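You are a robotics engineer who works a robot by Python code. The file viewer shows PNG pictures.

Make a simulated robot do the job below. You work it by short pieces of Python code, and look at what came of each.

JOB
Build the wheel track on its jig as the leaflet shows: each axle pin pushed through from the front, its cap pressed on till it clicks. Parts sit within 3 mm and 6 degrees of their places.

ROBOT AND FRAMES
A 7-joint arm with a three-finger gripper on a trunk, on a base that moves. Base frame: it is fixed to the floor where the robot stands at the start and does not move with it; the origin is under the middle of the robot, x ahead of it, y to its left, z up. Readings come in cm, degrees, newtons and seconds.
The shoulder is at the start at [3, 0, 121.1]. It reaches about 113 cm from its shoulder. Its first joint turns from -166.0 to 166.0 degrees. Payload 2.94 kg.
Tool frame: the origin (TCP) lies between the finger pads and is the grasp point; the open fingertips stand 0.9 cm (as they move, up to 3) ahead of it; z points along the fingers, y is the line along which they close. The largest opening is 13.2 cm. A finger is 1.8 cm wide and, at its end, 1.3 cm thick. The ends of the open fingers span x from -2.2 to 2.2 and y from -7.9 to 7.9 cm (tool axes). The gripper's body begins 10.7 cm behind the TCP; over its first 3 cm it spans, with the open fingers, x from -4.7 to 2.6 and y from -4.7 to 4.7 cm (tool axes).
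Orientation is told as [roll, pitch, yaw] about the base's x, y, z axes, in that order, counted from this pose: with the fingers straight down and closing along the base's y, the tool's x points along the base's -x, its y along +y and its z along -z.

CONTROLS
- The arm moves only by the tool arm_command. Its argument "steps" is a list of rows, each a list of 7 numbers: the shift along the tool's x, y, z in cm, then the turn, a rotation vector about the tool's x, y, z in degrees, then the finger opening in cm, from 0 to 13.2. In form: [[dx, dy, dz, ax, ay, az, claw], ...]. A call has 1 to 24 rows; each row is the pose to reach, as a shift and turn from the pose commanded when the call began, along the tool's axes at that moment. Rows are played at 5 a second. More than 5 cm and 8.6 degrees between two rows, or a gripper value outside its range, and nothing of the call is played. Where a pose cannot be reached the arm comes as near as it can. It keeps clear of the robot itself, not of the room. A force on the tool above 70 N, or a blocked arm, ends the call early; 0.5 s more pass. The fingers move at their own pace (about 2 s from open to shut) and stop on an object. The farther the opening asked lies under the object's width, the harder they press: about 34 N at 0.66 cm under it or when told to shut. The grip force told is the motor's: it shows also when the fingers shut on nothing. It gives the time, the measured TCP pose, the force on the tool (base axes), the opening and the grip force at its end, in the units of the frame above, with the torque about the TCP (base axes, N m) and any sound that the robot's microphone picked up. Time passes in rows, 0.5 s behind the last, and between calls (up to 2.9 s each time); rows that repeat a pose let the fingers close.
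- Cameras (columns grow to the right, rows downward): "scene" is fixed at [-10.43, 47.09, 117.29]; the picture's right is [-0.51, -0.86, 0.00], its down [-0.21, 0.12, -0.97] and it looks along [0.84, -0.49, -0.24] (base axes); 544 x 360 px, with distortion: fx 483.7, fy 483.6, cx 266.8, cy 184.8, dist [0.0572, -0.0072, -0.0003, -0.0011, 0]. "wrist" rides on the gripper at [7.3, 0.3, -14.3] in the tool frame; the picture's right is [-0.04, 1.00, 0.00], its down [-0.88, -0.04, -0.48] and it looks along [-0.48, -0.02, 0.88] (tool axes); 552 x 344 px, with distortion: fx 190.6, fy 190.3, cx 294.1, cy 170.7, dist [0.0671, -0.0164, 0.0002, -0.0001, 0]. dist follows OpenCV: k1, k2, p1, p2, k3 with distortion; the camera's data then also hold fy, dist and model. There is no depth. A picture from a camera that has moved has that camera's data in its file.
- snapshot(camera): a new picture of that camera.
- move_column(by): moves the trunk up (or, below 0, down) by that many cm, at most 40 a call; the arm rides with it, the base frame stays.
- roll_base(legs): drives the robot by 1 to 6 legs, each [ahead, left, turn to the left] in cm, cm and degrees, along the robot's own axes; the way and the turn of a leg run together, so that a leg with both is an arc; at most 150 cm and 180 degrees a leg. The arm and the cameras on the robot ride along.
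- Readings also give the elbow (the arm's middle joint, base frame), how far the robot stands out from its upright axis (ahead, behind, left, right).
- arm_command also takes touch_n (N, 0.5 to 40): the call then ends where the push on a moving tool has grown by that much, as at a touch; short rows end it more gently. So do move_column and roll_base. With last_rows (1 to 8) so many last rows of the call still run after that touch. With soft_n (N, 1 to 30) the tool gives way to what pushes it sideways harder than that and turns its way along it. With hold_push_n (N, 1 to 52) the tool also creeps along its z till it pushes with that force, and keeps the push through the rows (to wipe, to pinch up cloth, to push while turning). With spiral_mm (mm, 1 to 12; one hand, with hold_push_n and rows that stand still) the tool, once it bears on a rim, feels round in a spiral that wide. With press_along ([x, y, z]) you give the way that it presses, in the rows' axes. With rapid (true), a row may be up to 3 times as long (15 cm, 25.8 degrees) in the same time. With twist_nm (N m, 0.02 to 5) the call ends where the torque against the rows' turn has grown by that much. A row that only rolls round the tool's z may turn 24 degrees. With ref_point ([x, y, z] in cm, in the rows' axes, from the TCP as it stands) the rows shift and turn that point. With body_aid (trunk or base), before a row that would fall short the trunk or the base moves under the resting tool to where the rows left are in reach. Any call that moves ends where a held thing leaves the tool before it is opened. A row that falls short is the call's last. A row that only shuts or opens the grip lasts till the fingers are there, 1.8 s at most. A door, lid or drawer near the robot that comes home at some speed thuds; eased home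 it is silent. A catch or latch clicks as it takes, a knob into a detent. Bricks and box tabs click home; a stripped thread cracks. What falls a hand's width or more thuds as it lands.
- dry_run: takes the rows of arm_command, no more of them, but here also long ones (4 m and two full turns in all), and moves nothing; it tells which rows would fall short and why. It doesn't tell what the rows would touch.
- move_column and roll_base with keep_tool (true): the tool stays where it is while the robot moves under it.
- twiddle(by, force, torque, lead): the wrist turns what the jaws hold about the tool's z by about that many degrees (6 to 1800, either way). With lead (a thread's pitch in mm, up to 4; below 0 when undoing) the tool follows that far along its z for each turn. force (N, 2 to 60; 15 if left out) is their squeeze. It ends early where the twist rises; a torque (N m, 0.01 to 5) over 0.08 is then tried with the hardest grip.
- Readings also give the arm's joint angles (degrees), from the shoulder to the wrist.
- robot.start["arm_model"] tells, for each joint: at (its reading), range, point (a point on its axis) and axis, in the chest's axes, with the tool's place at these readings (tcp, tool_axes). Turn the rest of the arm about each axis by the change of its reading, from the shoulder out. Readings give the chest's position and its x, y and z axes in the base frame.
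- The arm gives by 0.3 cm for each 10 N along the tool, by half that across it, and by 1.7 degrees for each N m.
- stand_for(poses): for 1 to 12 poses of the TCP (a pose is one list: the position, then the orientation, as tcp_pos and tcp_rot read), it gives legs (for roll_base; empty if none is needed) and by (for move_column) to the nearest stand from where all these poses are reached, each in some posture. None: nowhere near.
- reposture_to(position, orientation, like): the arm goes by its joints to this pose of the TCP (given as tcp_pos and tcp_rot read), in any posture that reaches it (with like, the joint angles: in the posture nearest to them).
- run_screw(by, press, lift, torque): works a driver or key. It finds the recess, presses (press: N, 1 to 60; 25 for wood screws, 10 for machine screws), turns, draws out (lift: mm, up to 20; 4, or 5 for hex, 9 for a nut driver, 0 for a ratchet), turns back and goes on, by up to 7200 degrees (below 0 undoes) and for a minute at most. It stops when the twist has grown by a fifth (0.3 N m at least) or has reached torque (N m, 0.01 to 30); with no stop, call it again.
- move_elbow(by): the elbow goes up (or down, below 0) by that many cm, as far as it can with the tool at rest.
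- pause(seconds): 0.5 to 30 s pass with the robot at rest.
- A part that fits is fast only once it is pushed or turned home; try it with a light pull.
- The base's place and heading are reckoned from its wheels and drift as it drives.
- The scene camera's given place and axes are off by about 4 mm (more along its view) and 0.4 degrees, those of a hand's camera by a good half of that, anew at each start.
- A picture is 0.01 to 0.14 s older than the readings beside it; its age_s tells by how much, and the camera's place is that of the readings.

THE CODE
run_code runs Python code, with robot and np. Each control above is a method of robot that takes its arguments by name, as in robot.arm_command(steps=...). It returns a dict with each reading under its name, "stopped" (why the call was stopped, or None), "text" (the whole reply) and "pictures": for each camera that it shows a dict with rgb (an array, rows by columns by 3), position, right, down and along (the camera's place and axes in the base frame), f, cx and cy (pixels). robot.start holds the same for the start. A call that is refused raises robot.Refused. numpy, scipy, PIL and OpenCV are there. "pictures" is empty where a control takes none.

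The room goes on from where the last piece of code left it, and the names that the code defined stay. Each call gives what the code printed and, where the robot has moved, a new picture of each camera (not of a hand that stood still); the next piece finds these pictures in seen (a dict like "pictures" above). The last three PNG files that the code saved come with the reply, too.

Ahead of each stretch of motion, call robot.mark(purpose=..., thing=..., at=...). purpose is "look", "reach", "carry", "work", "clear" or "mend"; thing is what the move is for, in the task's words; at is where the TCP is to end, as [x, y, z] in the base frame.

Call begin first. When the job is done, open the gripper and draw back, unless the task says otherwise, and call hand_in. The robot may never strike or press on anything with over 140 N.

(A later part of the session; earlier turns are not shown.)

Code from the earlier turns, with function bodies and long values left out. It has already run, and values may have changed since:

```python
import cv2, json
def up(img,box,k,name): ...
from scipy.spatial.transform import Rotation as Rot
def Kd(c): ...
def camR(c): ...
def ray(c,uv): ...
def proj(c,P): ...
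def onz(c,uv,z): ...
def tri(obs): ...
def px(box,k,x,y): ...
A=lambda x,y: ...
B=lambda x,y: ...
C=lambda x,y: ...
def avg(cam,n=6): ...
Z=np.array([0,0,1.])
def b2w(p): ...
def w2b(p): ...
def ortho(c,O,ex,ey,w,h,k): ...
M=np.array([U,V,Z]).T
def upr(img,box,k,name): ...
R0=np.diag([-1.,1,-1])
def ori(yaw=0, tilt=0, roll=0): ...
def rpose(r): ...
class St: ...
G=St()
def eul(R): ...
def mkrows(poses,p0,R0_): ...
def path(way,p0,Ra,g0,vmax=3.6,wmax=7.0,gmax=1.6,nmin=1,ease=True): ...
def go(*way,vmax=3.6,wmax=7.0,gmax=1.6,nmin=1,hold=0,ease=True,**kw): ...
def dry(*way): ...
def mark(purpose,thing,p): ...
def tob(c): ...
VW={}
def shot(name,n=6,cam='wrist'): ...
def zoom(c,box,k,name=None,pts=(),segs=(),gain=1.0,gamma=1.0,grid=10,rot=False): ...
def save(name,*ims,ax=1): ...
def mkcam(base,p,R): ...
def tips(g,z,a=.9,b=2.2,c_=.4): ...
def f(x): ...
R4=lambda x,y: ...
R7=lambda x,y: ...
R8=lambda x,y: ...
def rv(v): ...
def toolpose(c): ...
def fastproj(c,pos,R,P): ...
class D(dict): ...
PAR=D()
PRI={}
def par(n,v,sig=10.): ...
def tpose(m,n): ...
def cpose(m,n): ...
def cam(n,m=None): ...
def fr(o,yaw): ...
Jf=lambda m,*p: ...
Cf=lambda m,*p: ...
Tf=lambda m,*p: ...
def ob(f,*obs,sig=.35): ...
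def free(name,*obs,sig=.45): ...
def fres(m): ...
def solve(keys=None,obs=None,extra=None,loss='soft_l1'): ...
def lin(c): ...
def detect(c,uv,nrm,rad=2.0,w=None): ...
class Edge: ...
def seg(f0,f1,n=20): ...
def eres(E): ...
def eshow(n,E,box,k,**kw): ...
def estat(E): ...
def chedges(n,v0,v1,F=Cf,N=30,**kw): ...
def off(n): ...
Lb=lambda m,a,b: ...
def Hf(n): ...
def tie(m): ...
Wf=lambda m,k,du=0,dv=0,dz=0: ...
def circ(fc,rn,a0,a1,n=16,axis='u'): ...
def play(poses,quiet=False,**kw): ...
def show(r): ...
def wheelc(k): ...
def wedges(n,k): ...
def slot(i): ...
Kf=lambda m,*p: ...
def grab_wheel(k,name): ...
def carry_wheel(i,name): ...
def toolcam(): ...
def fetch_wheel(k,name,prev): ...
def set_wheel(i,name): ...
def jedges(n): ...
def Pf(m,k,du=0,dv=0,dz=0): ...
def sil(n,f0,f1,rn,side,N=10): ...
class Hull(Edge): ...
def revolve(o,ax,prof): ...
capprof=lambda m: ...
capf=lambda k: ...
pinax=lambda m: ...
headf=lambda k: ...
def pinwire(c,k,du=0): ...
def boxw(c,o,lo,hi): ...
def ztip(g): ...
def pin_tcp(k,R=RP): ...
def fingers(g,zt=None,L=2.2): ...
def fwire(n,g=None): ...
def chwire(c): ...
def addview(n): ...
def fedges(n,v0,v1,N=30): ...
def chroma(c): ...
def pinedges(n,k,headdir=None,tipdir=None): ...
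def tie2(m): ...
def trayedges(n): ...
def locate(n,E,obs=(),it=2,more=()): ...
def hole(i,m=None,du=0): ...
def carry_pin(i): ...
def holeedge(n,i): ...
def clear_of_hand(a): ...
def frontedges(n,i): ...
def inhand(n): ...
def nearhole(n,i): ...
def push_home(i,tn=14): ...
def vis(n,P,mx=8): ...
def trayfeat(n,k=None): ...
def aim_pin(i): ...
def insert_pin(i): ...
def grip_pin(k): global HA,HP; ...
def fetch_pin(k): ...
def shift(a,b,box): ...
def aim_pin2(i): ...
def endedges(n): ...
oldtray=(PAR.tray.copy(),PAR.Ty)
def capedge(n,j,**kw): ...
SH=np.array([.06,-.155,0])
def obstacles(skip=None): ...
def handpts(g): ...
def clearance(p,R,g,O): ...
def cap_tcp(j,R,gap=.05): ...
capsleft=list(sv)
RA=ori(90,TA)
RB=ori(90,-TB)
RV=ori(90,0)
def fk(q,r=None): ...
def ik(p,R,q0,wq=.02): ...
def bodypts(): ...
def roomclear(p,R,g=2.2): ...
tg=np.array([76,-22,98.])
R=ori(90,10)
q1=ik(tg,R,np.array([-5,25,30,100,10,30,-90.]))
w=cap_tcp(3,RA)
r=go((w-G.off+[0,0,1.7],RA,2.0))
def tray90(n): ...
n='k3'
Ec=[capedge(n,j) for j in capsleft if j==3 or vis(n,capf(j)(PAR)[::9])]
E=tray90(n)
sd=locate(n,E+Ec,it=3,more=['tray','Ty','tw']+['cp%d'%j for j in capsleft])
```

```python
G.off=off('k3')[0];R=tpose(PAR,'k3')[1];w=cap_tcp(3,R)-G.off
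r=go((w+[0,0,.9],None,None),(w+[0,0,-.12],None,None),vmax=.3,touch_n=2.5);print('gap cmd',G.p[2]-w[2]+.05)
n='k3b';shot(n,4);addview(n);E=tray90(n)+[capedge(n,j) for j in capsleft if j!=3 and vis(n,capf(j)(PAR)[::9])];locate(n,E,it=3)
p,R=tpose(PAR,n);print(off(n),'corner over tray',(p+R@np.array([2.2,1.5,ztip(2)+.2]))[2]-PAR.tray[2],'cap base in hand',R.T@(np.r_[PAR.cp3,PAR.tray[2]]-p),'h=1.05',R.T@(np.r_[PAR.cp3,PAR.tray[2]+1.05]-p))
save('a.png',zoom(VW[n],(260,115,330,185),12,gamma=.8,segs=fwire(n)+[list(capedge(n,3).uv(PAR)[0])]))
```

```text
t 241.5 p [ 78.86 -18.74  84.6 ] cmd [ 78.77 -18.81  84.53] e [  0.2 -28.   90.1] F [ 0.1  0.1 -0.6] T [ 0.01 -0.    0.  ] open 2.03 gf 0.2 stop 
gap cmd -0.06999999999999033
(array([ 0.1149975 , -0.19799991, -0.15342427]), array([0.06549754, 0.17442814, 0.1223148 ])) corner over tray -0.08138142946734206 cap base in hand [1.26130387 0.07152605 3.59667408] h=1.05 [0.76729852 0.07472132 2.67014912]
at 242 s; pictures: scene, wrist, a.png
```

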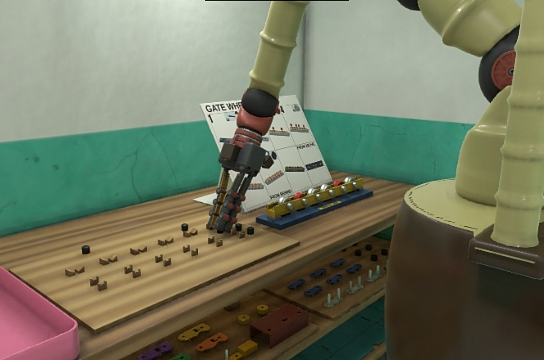

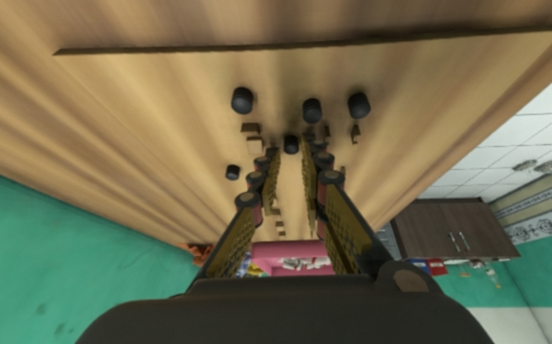

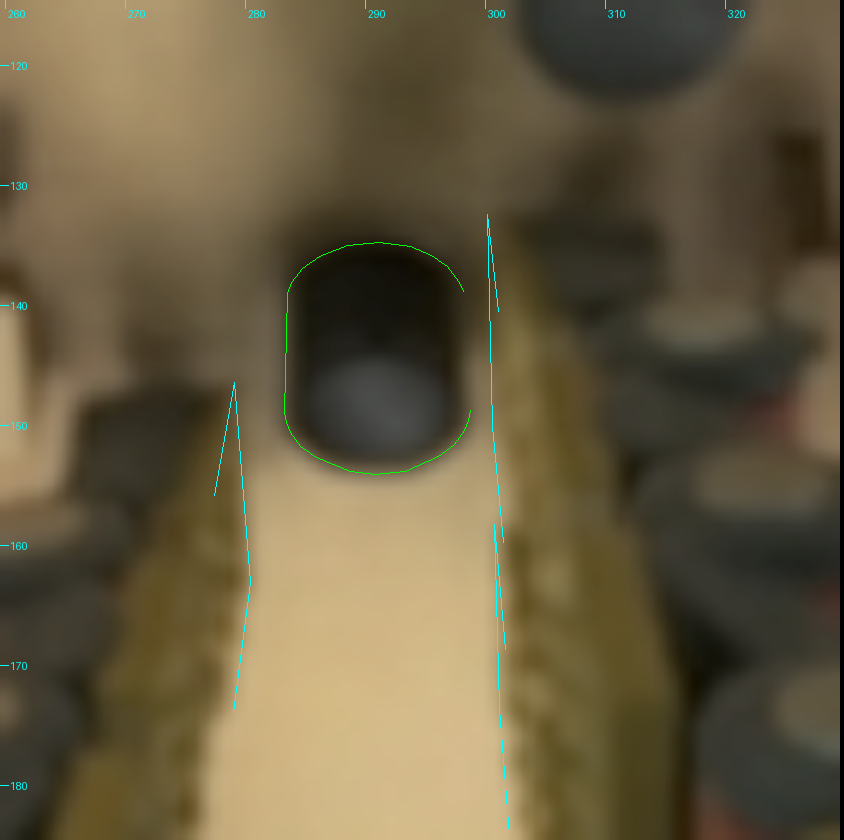

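```python
G.off=off('k3b')[0];p,R=tpose(PAR,'k3b');CB=R.T@(np.r_[PAR.cp3,PAR.tray[2]]-p);CB[1]=-.05;CA=R.T@Z;CV=R.T@np.array([0,1.,0])
r=go((None,None,.5),gmax=5,hold=1);shot('k3c',4)
assert 1.2<r['opening']<1.55
TB=25;RB=ori(90,-TB);SPOT=np.array([78.6,-20.1])
def tip_pose(gap=.05):
    rim=RB@(CB+.7*CV);low=(RB@np.array([-2.2,0,ztip(1.4)+.12]))[2]
    return np.array([SPOT[0]-rim[0],SPOT[1]-rim[1],PAR.tray[2]+gap-low])
t=tip_pose();mark('carry','cap',t);p=G.p.copy();t=t-np.array([.05,0,-.1])
r=go((p+[0,0,1.3],None,None),((p+t)/2+[0,0,1.8],RV,None),(t+[0,0,1.3],RB,None),wmax=6.5);print(r['joint angles'])
capsleft.remove(3)
n='k3d';shot(n,4);addview(n);E=tray90(n)+[capedge(n,j) for j in capsleft if vis(n,capf(j)(PAR)[::9])];locate(n,E,it=3);estat(E);print(off(n))
def capinhand(B,A_): return list(cv2.convexHull(proj(toolcam(),revolve(B,A_,capprof(PAR))).astype(np.float32))[:,0])
save('a.png',zoom(VW['k3c'],(265,120,320,170),12,gamma=.8,segs=[capinhand(CB,CA)]),zoom(VW[n],(265,120,320,170),12,gamma=.8,segs=[capinhand(CB,CA)]))
save('b.png',eshow(n,E,(60,0,552,280),3))
```

```text
t 242.7 p [ 78.8  -18.76  84.62] cmd [ 78.77 -18.81  84.53] e [  0.2 -27.9  90.1] F [-1.  -1.1  0.6] T [ 0.01 -0.01 -0.01] open 1.49 gf 29.7 stop 
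   | mean force: [0.01, 0.05, 0.25]
t 245.3 p [ 78.42 -17.9   85.71] cmd [ 78.5  -17.86  85.77] e [ 0.3 25.  90.2] F [-0.6 -0.1  0.1] T [-0.01  0.01  0.02] open 1.49 gf 29.5 stop 
[-22.0, 49.4, -7.9, 109.6, -34.2, 44.0, -40.0]
[('k3d', 23, 0.04), ('k3d', 21, -0.09), ('k3d', 29, 0.63), ('k3d', 24, 0.02), ('k3d', 23, 0.04)]
(array([ 0.12647393,  0.04007657, -0.03981754]), array([-0.04651122,  0.23548629,  0.0075374 ]))
at 245 s; pictures: scene, wrist, a.png, b.png
```

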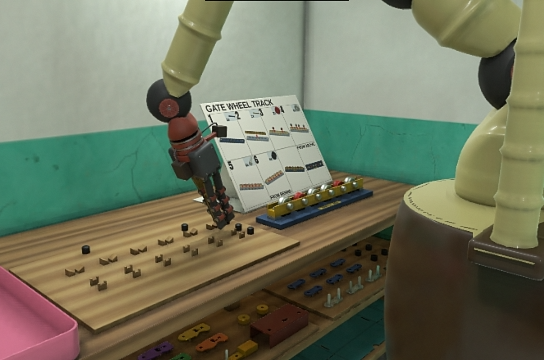

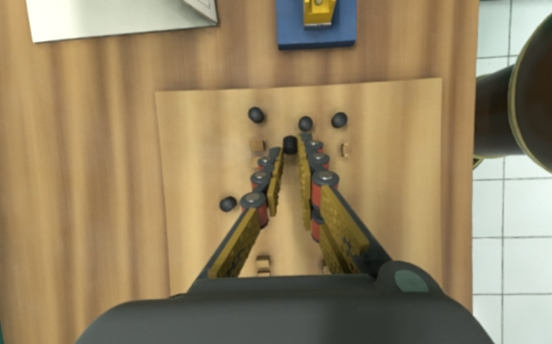

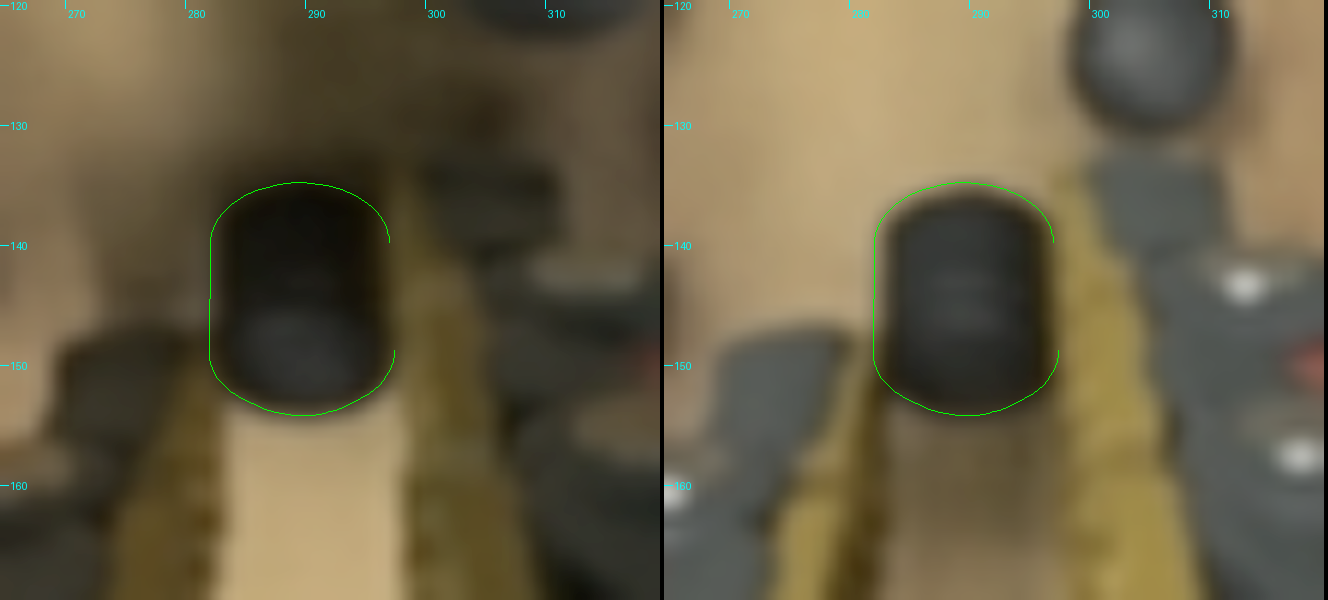

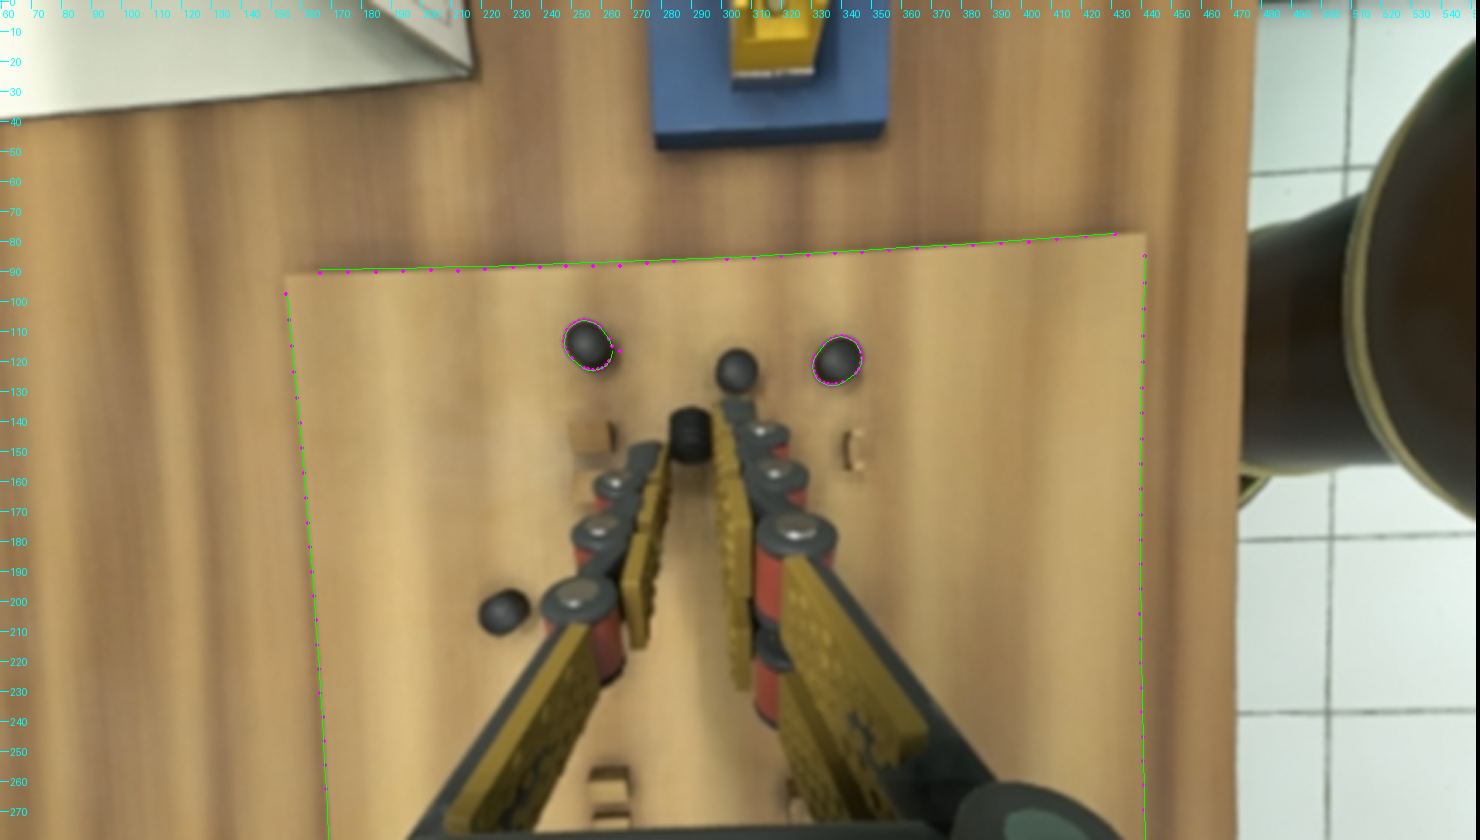

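```python
G.off=off('k3d')[0];t=tip_pose(.0)-G.off
r=go((t,None,None),vmax=.4,touch_n=2.5);print(G.p-t)
r=go((None,None,2.1),gmax=5,hold=1)
n='k3e';shot(n,4);addview(n);shot('s9',cam='scene')
save('a.png',zoom(VW[n],(255,115,335,185),12,gamma=.8),zoom(VW['s9'],(195,205,255,250),14))
```

```text
t 246.7 p [ 78.42 -17.92  84.28] cmd [ 78.42 -17.9   84.36] e [ 0.2 25.  90.2] F [-0.  -0.4  2.8] T [ 0.04  0.04 -0.01] open 1.49 gf 29.9 stop 
[0. 0. 0.]
t 247.7 p [ 78.36 -17.74  84.47] cmd [ 78.42 -17.9   84.36] e [ 0.  25.2 90. ] F [ 0.9 -0.3  3.8] T [-0.    0.05 -0.01] open 2.07 gf 0.0 stop 
   | mean force: [0.37, -0.32, 2.93]
at 248 s; pictures: scene, wrist, a.png
```

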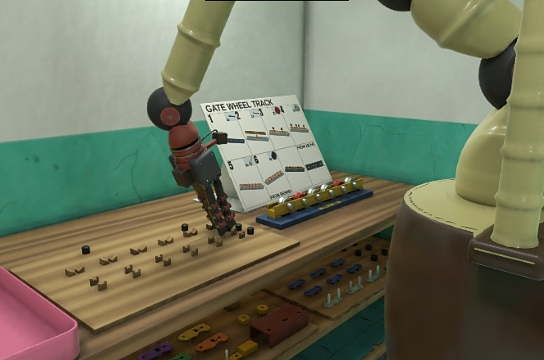

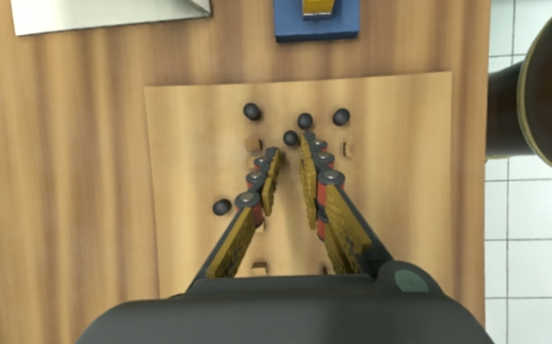

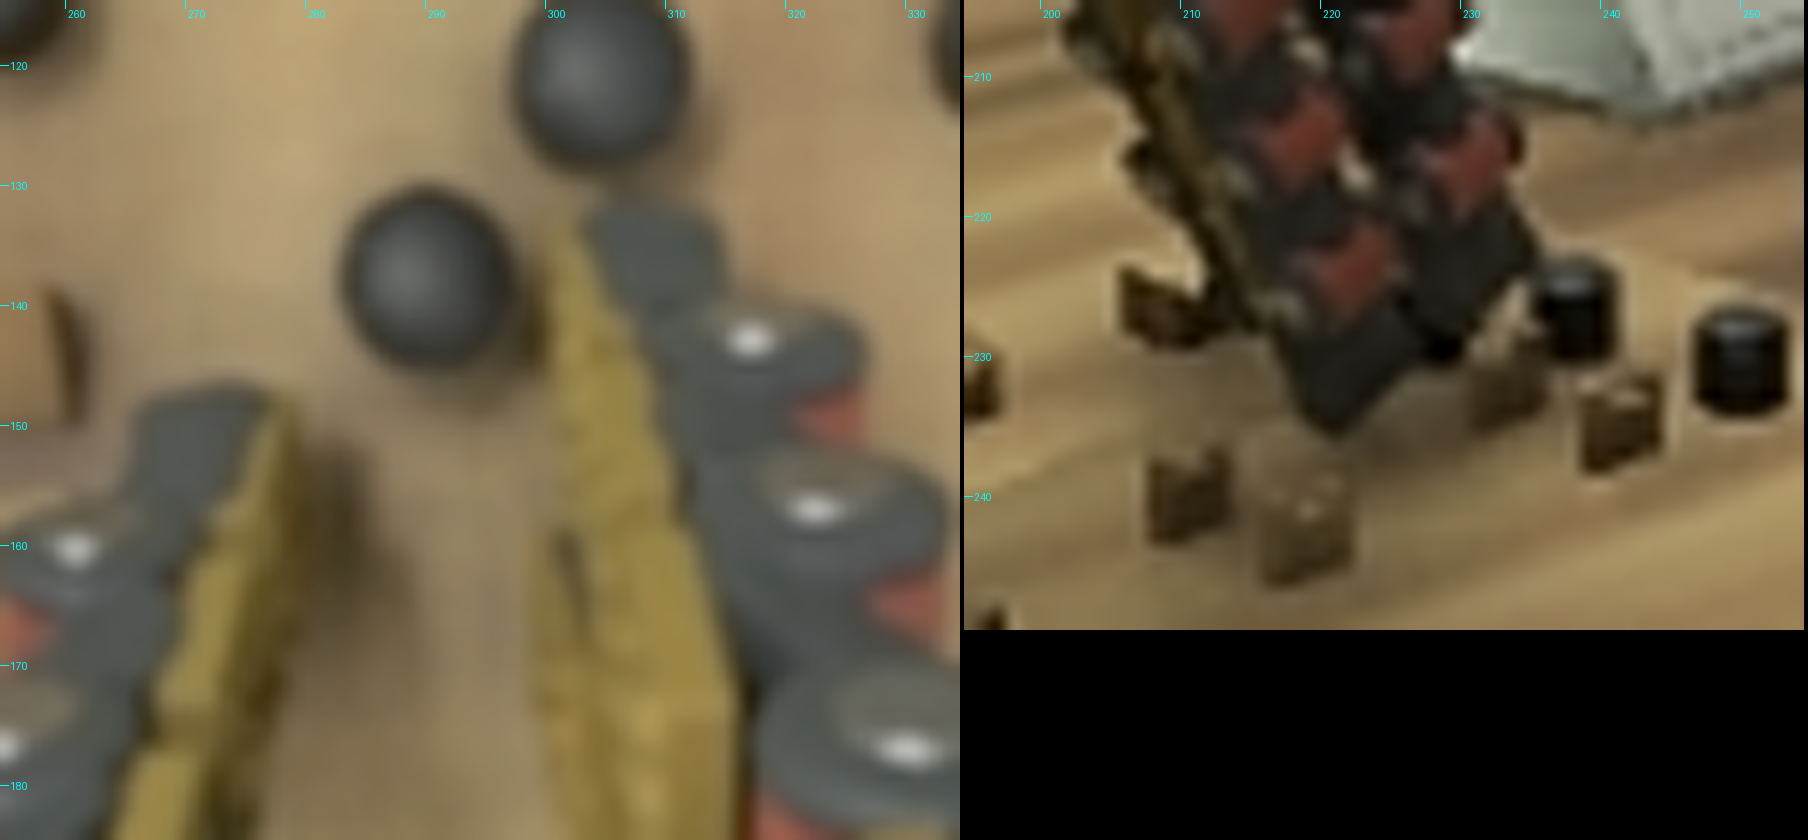

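```python
n='k3e';E=tray90(n)[:2]+[capedge(n,j) for j in (1,2,4,6)];locate(n,E,it=3);estat(E);print(off(n))
PAR['cp3']=onz(cam(n),(290,137.7),81.5)[:2];PRI['cp3']=(PAR.cp3.copy(),np.array(.3));e=capedge(n,3)
for _ in range(3): e.find();solve(['cp3'],[],[eres([e])])
print(PAR.cp3);capsleft=[1,2,3,4,5,6]
p,R=tpose(PAR,n);print('rear corner over tray',(p+R@np.array([-2.2,1.5,ztip(2.1)+.2]))[2]-PAR.tray[2])
TA=32;sv=list(capsleft)
for order in([1,2,3,4,6,5],[4,3,2,1]):
    capsleft=list(sv)
    for j in order:
        print(j,[(y,float(round(clearance(cap_tcp(j,ori(y,TA)),ori(y,TA),2.0,obstacles(j)),2))) for y in range(0,136,15)])
        capsleft.remove(j)
    print()
capsleft=list(sv)
```

```text
[('k3e', 22, -0.03), ('k3e', 21, -0.11), ('k3e', 24, 0.02), ('k3e', 24, -0.04), ('k3e', 22, 0.04), ('k3e', 24, -0.06)]
(array([ 0.08095372,  0.1273629 , -0.0032078 ]), array([-0.27255458,  0.05496247, -0.08413567]))
[ 78.48585751 -20.68141684]
rear corner over tray -0.07684392374781623
1 [(0, 0.0), (15, 0.0), (30, 0.09), (45, 0.08), (60, 0.21), (75, 0.29), (90, 0.51), (105, 0.4), (120, 0.41), (135, 0.46)]
2 [(0, 0.0), (15, 0.0), (30, 0.05), (45, 0.03), (60, 0.08), (75, 0.1), (90, 0.0), (105, 0.0), (120, 0.0), (135, 0.0)]
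3 [(0, 0.77), (15, 0.32), (30, 0.03), (45, 0.0), (60, 0.25), (75, 0.42), (90, 0.39), (105, 0.19), (120, 0.43), (135, 0.69)]
4 [(0, 0.13), (15, 0.09), (30, 0.13), (45, 0.29), (60, 0.53), (75, 0.73), (90, 0.98), (105, 0.81), (120, 0.5), (135, 0.24)]
6 [(0, 0.8), (15, 0.28), (30, 0.08), (45, 0.0), (60, 0.0), (75, 0.21), (90, 0.39), (105, 0.22), (120, 0.2), (135, 0.46)]
5 [(0, 3.99), (15, 3.6), (30, 2.95), (45, 2.65), (60, 2.64), (75, 2.85), (90, 3.26), (105, 3.7), (120, 3.29), (135, 3.12)]

4 [(0, 0.13), (15, 0.09), (30, 0.13), (45, 0.29), (60, 0.53), (75, 0.73), (90, 0.73), (105, 0.81), (120, 0.5), (135, 0.24)]
3 [(0, 0.33), (15, 0.32), (30, 0.03), (45, 0.0), (60, 0.0), (75, 0.0), (90, 0.0), (105, 0.0), (120, 0.0), (135, 0.0)]
2 [(0, 0.0), (15, 0.0), (30, 0.05), (45, 0.0), (60, 0.0), (75, 0.09), (90, 0.41), (105, 0.2), (120, 0.17), (135, 0.23)]
1 [(0, 0.0), (15, 0.0), (30, 0.09), (45, 0.08), (60, 0.36), (75, 0.56), (90, 0.77), (105, 0.4), (120, 0.41), (135, 0.46)]
at 248 s; pictures: none, as the robot has not moved
```

```python
G.off=np.array([.05,-.1,-.08])
def reach_cap(j,yaw=90,a=32,via=()):
    R=ori(yaw,a);w=cap_tcp(j,R);mark('reach','cap',w)
    r=go(*via,(w-G.off+[0,0,1.75],R,2.0),quiet=True)
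    assert 'out of reach' not in r['text'],r['text']
    n='k%d_%d'%(j,len(VW));shot(n,4);addview(n)
    E=tray90(n)+[capedge(n,k) for k in capsleft if k==j or vis(n,capf(k)(PAR)[::9])]
    PRI['cp%d'%j]=(PAR['cp%d'%j].copy(),np.array(.08))
    sd=locate(n,E,it=3,more=['cp%d'%j]);estat(E);print('off',np.round(off(n),2).tolist(),r['joint angles'])
    G.off=off(n)[0];G.n=n;G.w=cap_tcp(j,tpose(PAR,n)[1])-G.off
    save('a.png',eshow(n,E,(60,0,552,240),3))
def take_cap(j):
    global CB,CA,CV
    r=go((G.w+[0,0,.9],None,None),(G.w+[0,0,-.12],None,None),vmax=.45,touch_n=2.5)
    n=G.n+'b';shot(n,4);addview(n);E=tray90(n)+[capedge(n,k) for k in capsleft if k!=j and vis(n,capf(k)(PAR)[::9])];locate(n,E,it=3)
    p,R=tpose(PAR,n);CB=R.T@(np.r_[PAR['cp%d'%j],PAR.tray[2]]-p);CA=R.T@Z;CV=np.cross([0,1,0],CA);CV*=-np.sign(CV[0]);print('base',CB.round(2),'pivot',(CB+1.08*CA).round(2),off(n)[0].round(2))
    pv=CB+1.08*CA;assert .5<pv[0]<.87 and pv[2]<2.88 and abs(pv[1])<.25
    CB[1]=-.05;G.off=off(n)[0]
    r=go((None,None,1.05),gmax=5,hold=1);capsleft.remove(j)
    shot(n+'c',4);save('b.png',zoom(VW[n],(265,120,320,170),12,gamma=.8,segs=[list(capedge(n,j).uv(PAR)[0])]),zoom(VW[n+'c'],(265,120,320,170),12,gamma=.8,segs=[capinhand(CB,CA)]))
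    return r
p=G.p.copy()
reach_cap(1,via=[(p+[0,0,1.7],None,None),([76.3,-20.5,86.6],RV,None)])
```

```text
[('k1_60', 27, -0.18), ('k1_60', 33, 0.46), ('k1_60', 30, -0.34), ('k1_60', 24, -0.03), ('k1_60', 19, -0.14), ('k1_60', 20, -0.03), ('k1_60', 24, 0.02), ('k1_60', 24, -0.17)]
off [[0.08, -0.24, -0.17], [0.09, -0.1, -0.26]] [10.1, 41.3, -0.3, 120.1, 55.7, 39.4, -150.5]
at 250 s; pictures: scene, wrist, a.png
```

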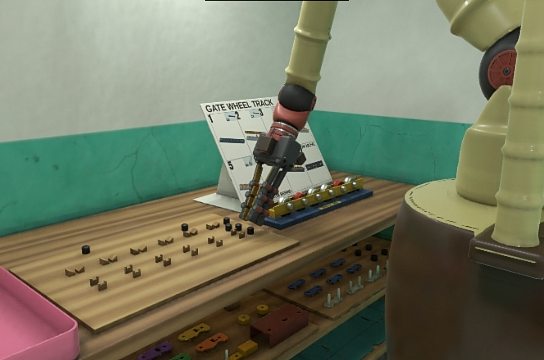

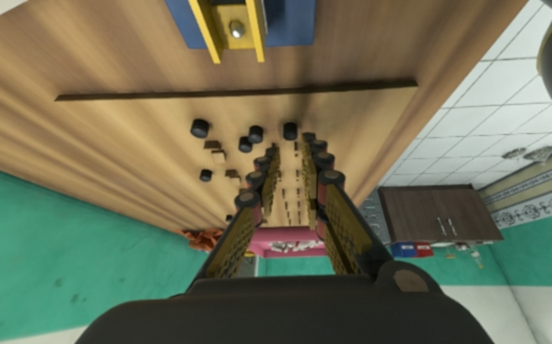

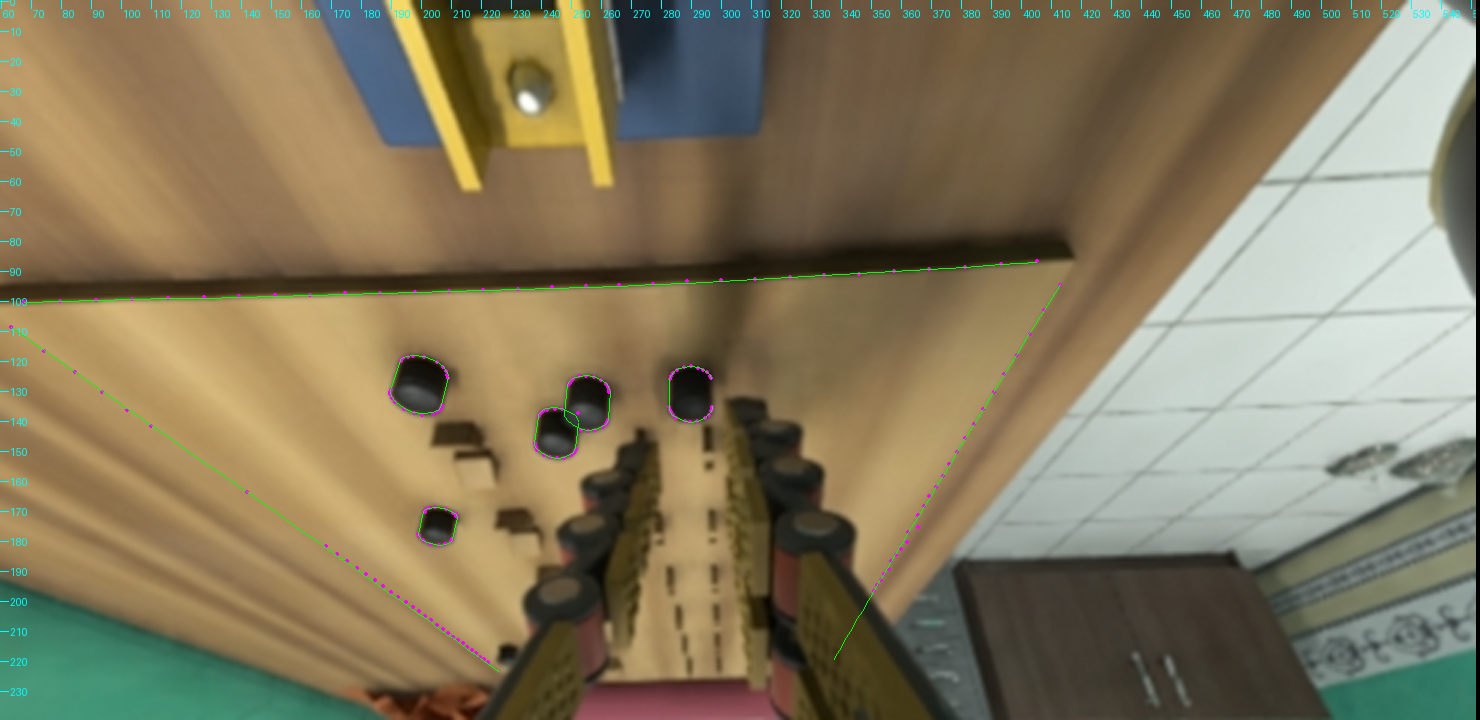

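```python
r=take_cap(1);assert 1.3<r['opening']<1.6
RC=.745;HPV=1.08;B0=15;RR=ori(0,-B0);RZ=ori(0,0);MOUTH=np.array([85.8,-22.3])
def rimpose(R): return np.r_[MOUTH,PAR.tray[2]]-R@(CB+RC*CV)
def carry_cap():
    t=rimpose(RR);mark('carry','cap',t);p=G.p.copy();t=t-np.array([0,0,-.05])
    return go((p+[0,0,2.0],None,None),(p*.45+t*.55+[0,0,2.4],ori(45,5),None),(t+[0,0,.9],RR,None),wmax=7.3)
r=carry_cap();print(r['joint angles'])
n='r1';shot(n,4);addview(n);c=cam(n)
save('a.png',zoom(c,(0,0,552,280),3,segs=chwire(c)+[list(proj(c,[Tf(PAR,a,0,0) for a in np.linspace(12,PAR.tw,20)]+[Tf(PAR,PAR.tw,b,0) for b in np.linspace(0,25,20)])),capinhand(CB,CA)]+[list(capedge(n,k).uv(PAR)[0]) for k in capsleft]))
```

```text
t 251.9 p [ 73.38 -23.26  84.56] cmd [ 73.37 -23.14  84.59] e [ -0.  -32.   89.9] F [-0.4  0.1 -0.2] T [ 0.03  0.02 -0.02] open 2.07 gf 0.1 stop 
base [ 1.24 -0.08  3.72] pivot [ 0.67 -0.08  2.81] [ 0.05 -0.26 -0.16]
t 253.3 p [ 73.32 -23.13  84.53] cmd [ 73.37 -23.14  84.59] e [ -0.  -31.9  89.9] F [ 1.  -0.4  1.4] T [-0.02 -0.02  0.03] open 1.48 gf 17.8 stop 
   | mean force: [0.2, 0.21, 0.39]
t 257.2 p [ 87.45 -22.29  85.4 ] cmd [ 87.46 -22.25  85.38] e [-0.  14.9  0.1] F [ 0.1 -1.2 -1. ] T [ 0.02 -0.02  0.02] open 1.48 gf 17.6 stop 
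[-5.2, 59.1, -9.8, 87.6, 1.6, 57.6, 4.0]
at 257 s; pictures: scene, wrist, b.png, a.png
```

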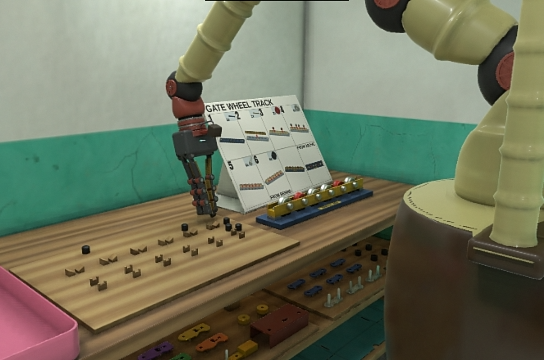

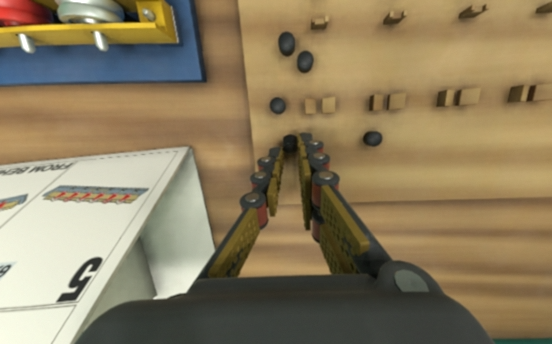

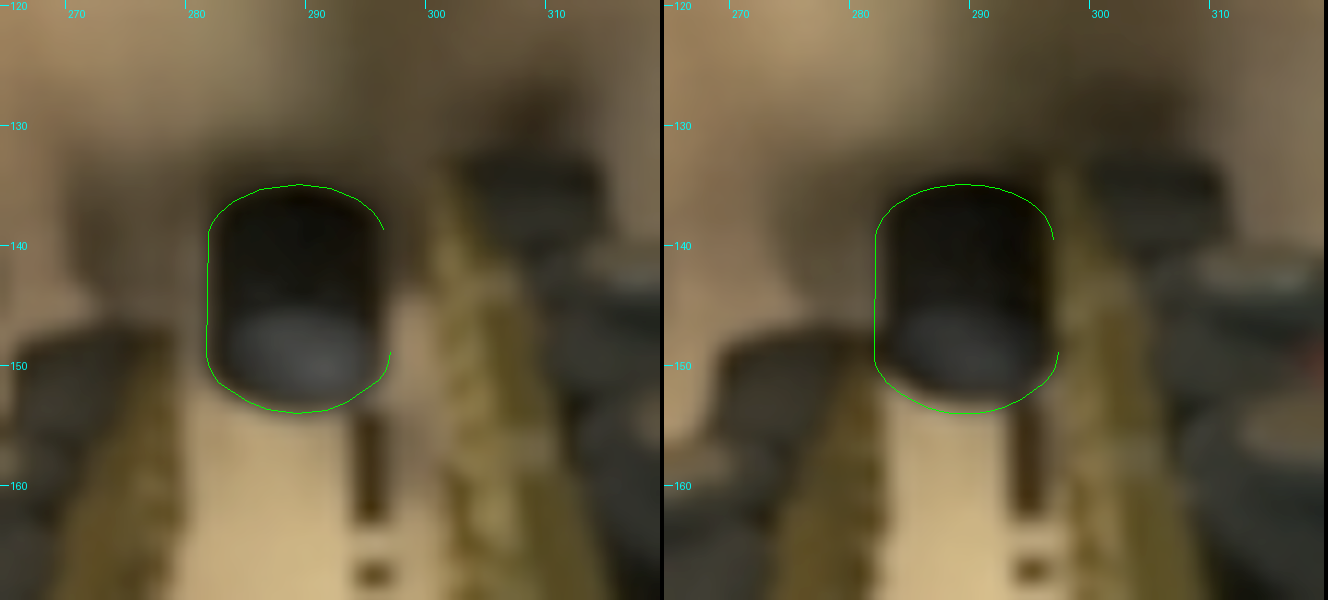

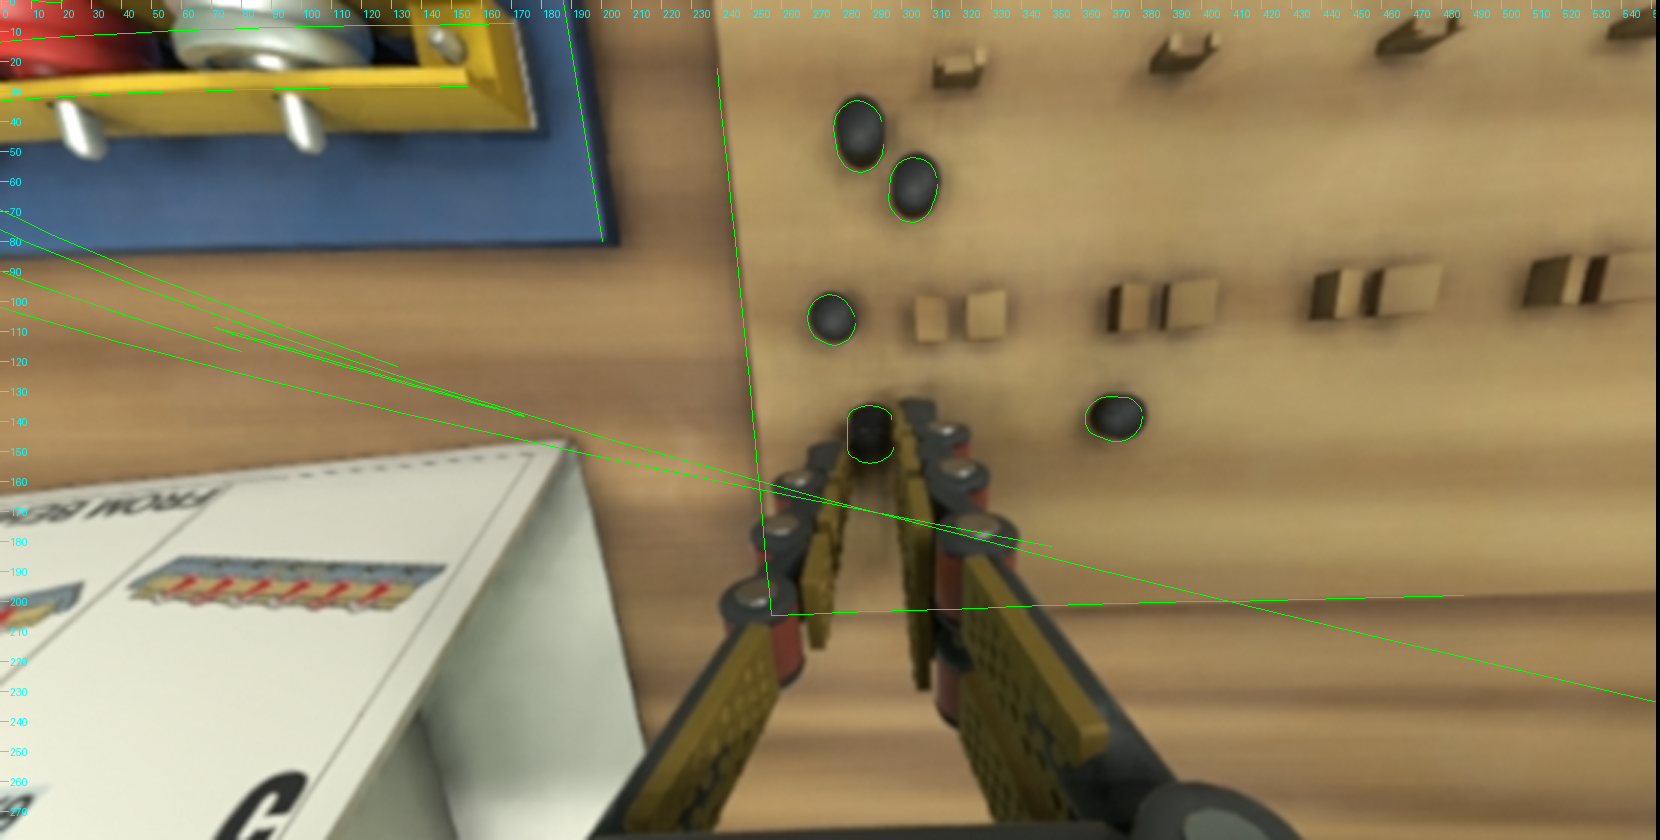

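```python
def rollfeat(n):
    inpic=lambda a:clear_of_hand(a)&(a[:,1]>4)
    E=[Edge(n,seg(lambda m:Tf(m,13,0,0),lambda m:Tf(m,23,0,0),20),w=[.6,.7,.2],keep=inpic,rad=2.5,sig=.5),
       Edge(n,seg(lambda m:Tf(m,m.tw,8,0),lambda m:Tf(m,m.tw,30,0),24),w=[.5,1.2,0],keep=inpic,rad=2.5,sig=.4),
       Edge(n,seg(lambda m:Jf(m,m.jb,19.3,0),lambda m:Jf(m,m.jb,3,0),24),keep=inpic,rad=2.5),
       Edge(n,seg(lambda m:Jf(m,-1,m.jl,0),lambda m:Jf(m,3.6,m.jl,0),12),w=[0,-.4,-1],keep=inpic,rad=2.5),
       Edge(n,seg(lambda m:Kf(m,m.cw,18.3,0),lambda m:Kf(m,m.cw,6,0),20),w=[.6,.6,.2],keep=inpic,rad=2.5,sig=.5)]
    return E+[capedge(n,k) for k in capsleft if vis(n,capf(k)(PAR)[::9])]
n='r1';E=rollfeat(n);sd=locate(n,E,it=3);estat(E);print(off(n),sd[n+'_p'])
im=eshow(n,E,(0,0,552,230),3)
G.off=off(n)[0]
def roll_poses(drag=.35,over=.28,N=7):
    th0=np.degrees(np.arccos((RR@CA)[2]));pv=CB+HPV*CA;rim=G.p+RR@(CB+RC*CV);out=[]
    for s_ in np.arange(1,N+1)/N:
        th=np.radians(th0+(90-th0)*s_);h=HPV*np.cos(th)+RC*np.sin(th);d=HPV*np.sin(th)-RC*np.cos(th)
        R=ori(0,-B0*(1-min(1,s_*1.15)))
        out.append((rim+[d+drag*s_,0,h-over*min(1,s_*2.5)]-R@pv,R,G.g))
    return th0,out
t=rimpose(RR)-G.off;mark('work','cap',rimpose(RR)+[-.2,0,-.6])
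r=go((t+[0,0,-.3],None,None),vmax=.25,touch_n=2);print('touch at',(G.p-t).round(2))
shot('r1b',4);addview('r1b')
save('a.png',im,np.concatenate([zoom(VW[k],(265,120,320,170),10,gamma=.7,segs=[capinhand(CB,CA)]) for k in('r1','r1b')],1),ax=0)
th0,ps=roll_poses();print(th0,[(p-G.p).round(2).tolist() for p,_,_ in ps])
print([round(float((p+R@np.array([-2.2,0,ztip(1.45)+.17])-(G.p+RR@(CB+RC*CV)))[2]),2) for p,R,_ in [(G.p,RR,0)]+ps])
```

```text
[('r1', 20, 0.32), ('r1', 21, -0.35), ('r1', 17, 0.04), ('r1', 12, 0.13), ('r1', 1, 2.48), ('r1', 24, 0.16), ('r1', 24, 0.13), ('r1', 24, 0.06)]
(array([ 0.08578586, -0.01879007, -0.0008743 ]), array([-0.38261539,  0.01776405,  0.08860958])) [0.01219581 0.01767667 0.02358454]
t 259.0 p [ 87.43 -22.19  84.51] cmd [ 87.4  -22.24  84.51] e [-0.1 15.   0.1] F [ 0.3 -0.9  0.5] T [ 0.    0.   -0.03] open 1.48 gf 17.9 stop stopped in row 7: the force on the tool changed by as much a
touch at [ 0.03 -0.01  0.08]
47.114112092055336 [[0.07, 0.0, -0.08], [0.14, 0.0, -0.18], [0.2, 0.0, -0.28], [0.25, 0.0, -0.32], [0.29, 0.0, -0.37], [0.32, 0.0, -0.44], [0.44, 0.0, -0.55]]
[0.23, 0.21, 0.18, 0.15, 0.19, 0.22, 0.25, 0.15]
at 259 s; pictures: scene, wrist, a.png
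```

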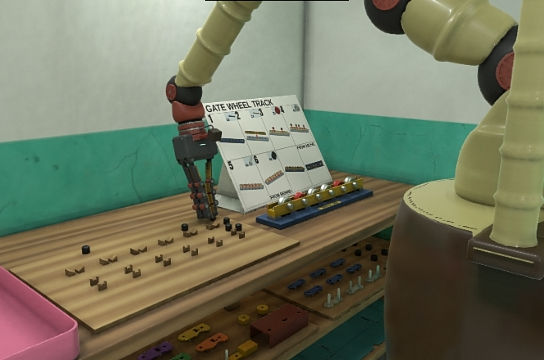

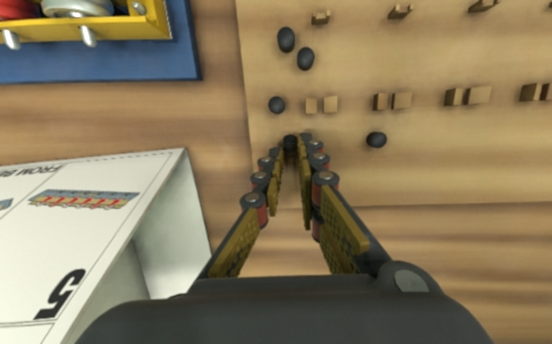

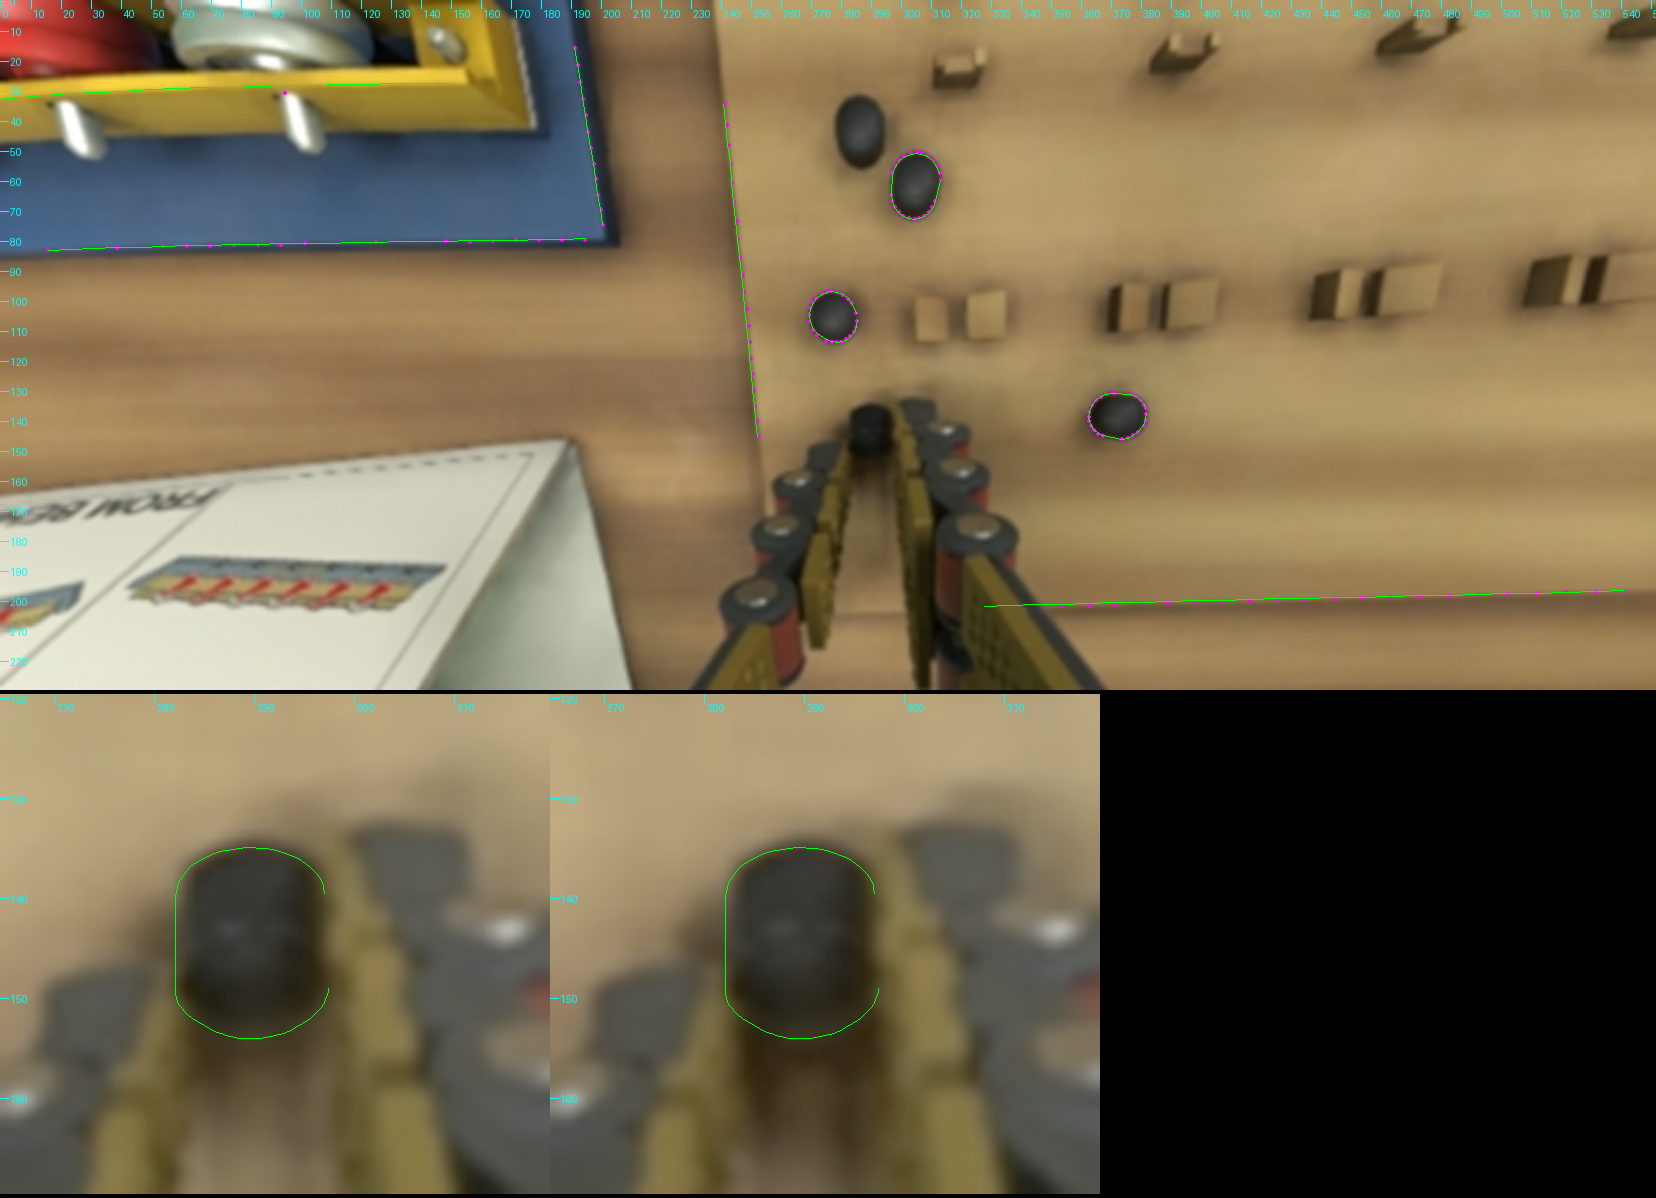

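```python
th0,ps=roll_poses(drag=.2,over=.3)
r=play(ps+[ps[-1]],touch_n=16)
n='r1c';shot(n,4);addview(n);shot('s10',cam='scene')
save('a.png',zoom(VW[n],(265,120,320,170),14,gamma=.7),zoom(VW['s10'],(185,195,230,230),18,gamma=.8))
```

```text
t 260.7 p [ 87.63 -22.22  84.  ] cmd [ 87.69 -22.24  83.94] e [-0.2  0.3  0.1] F [-1.  -1.1  4.7] T [-0.03  0.05  0.  ] open 1.48 gf 17.3 stop
at 261 s; pictures: scene, wrist, a.png
```

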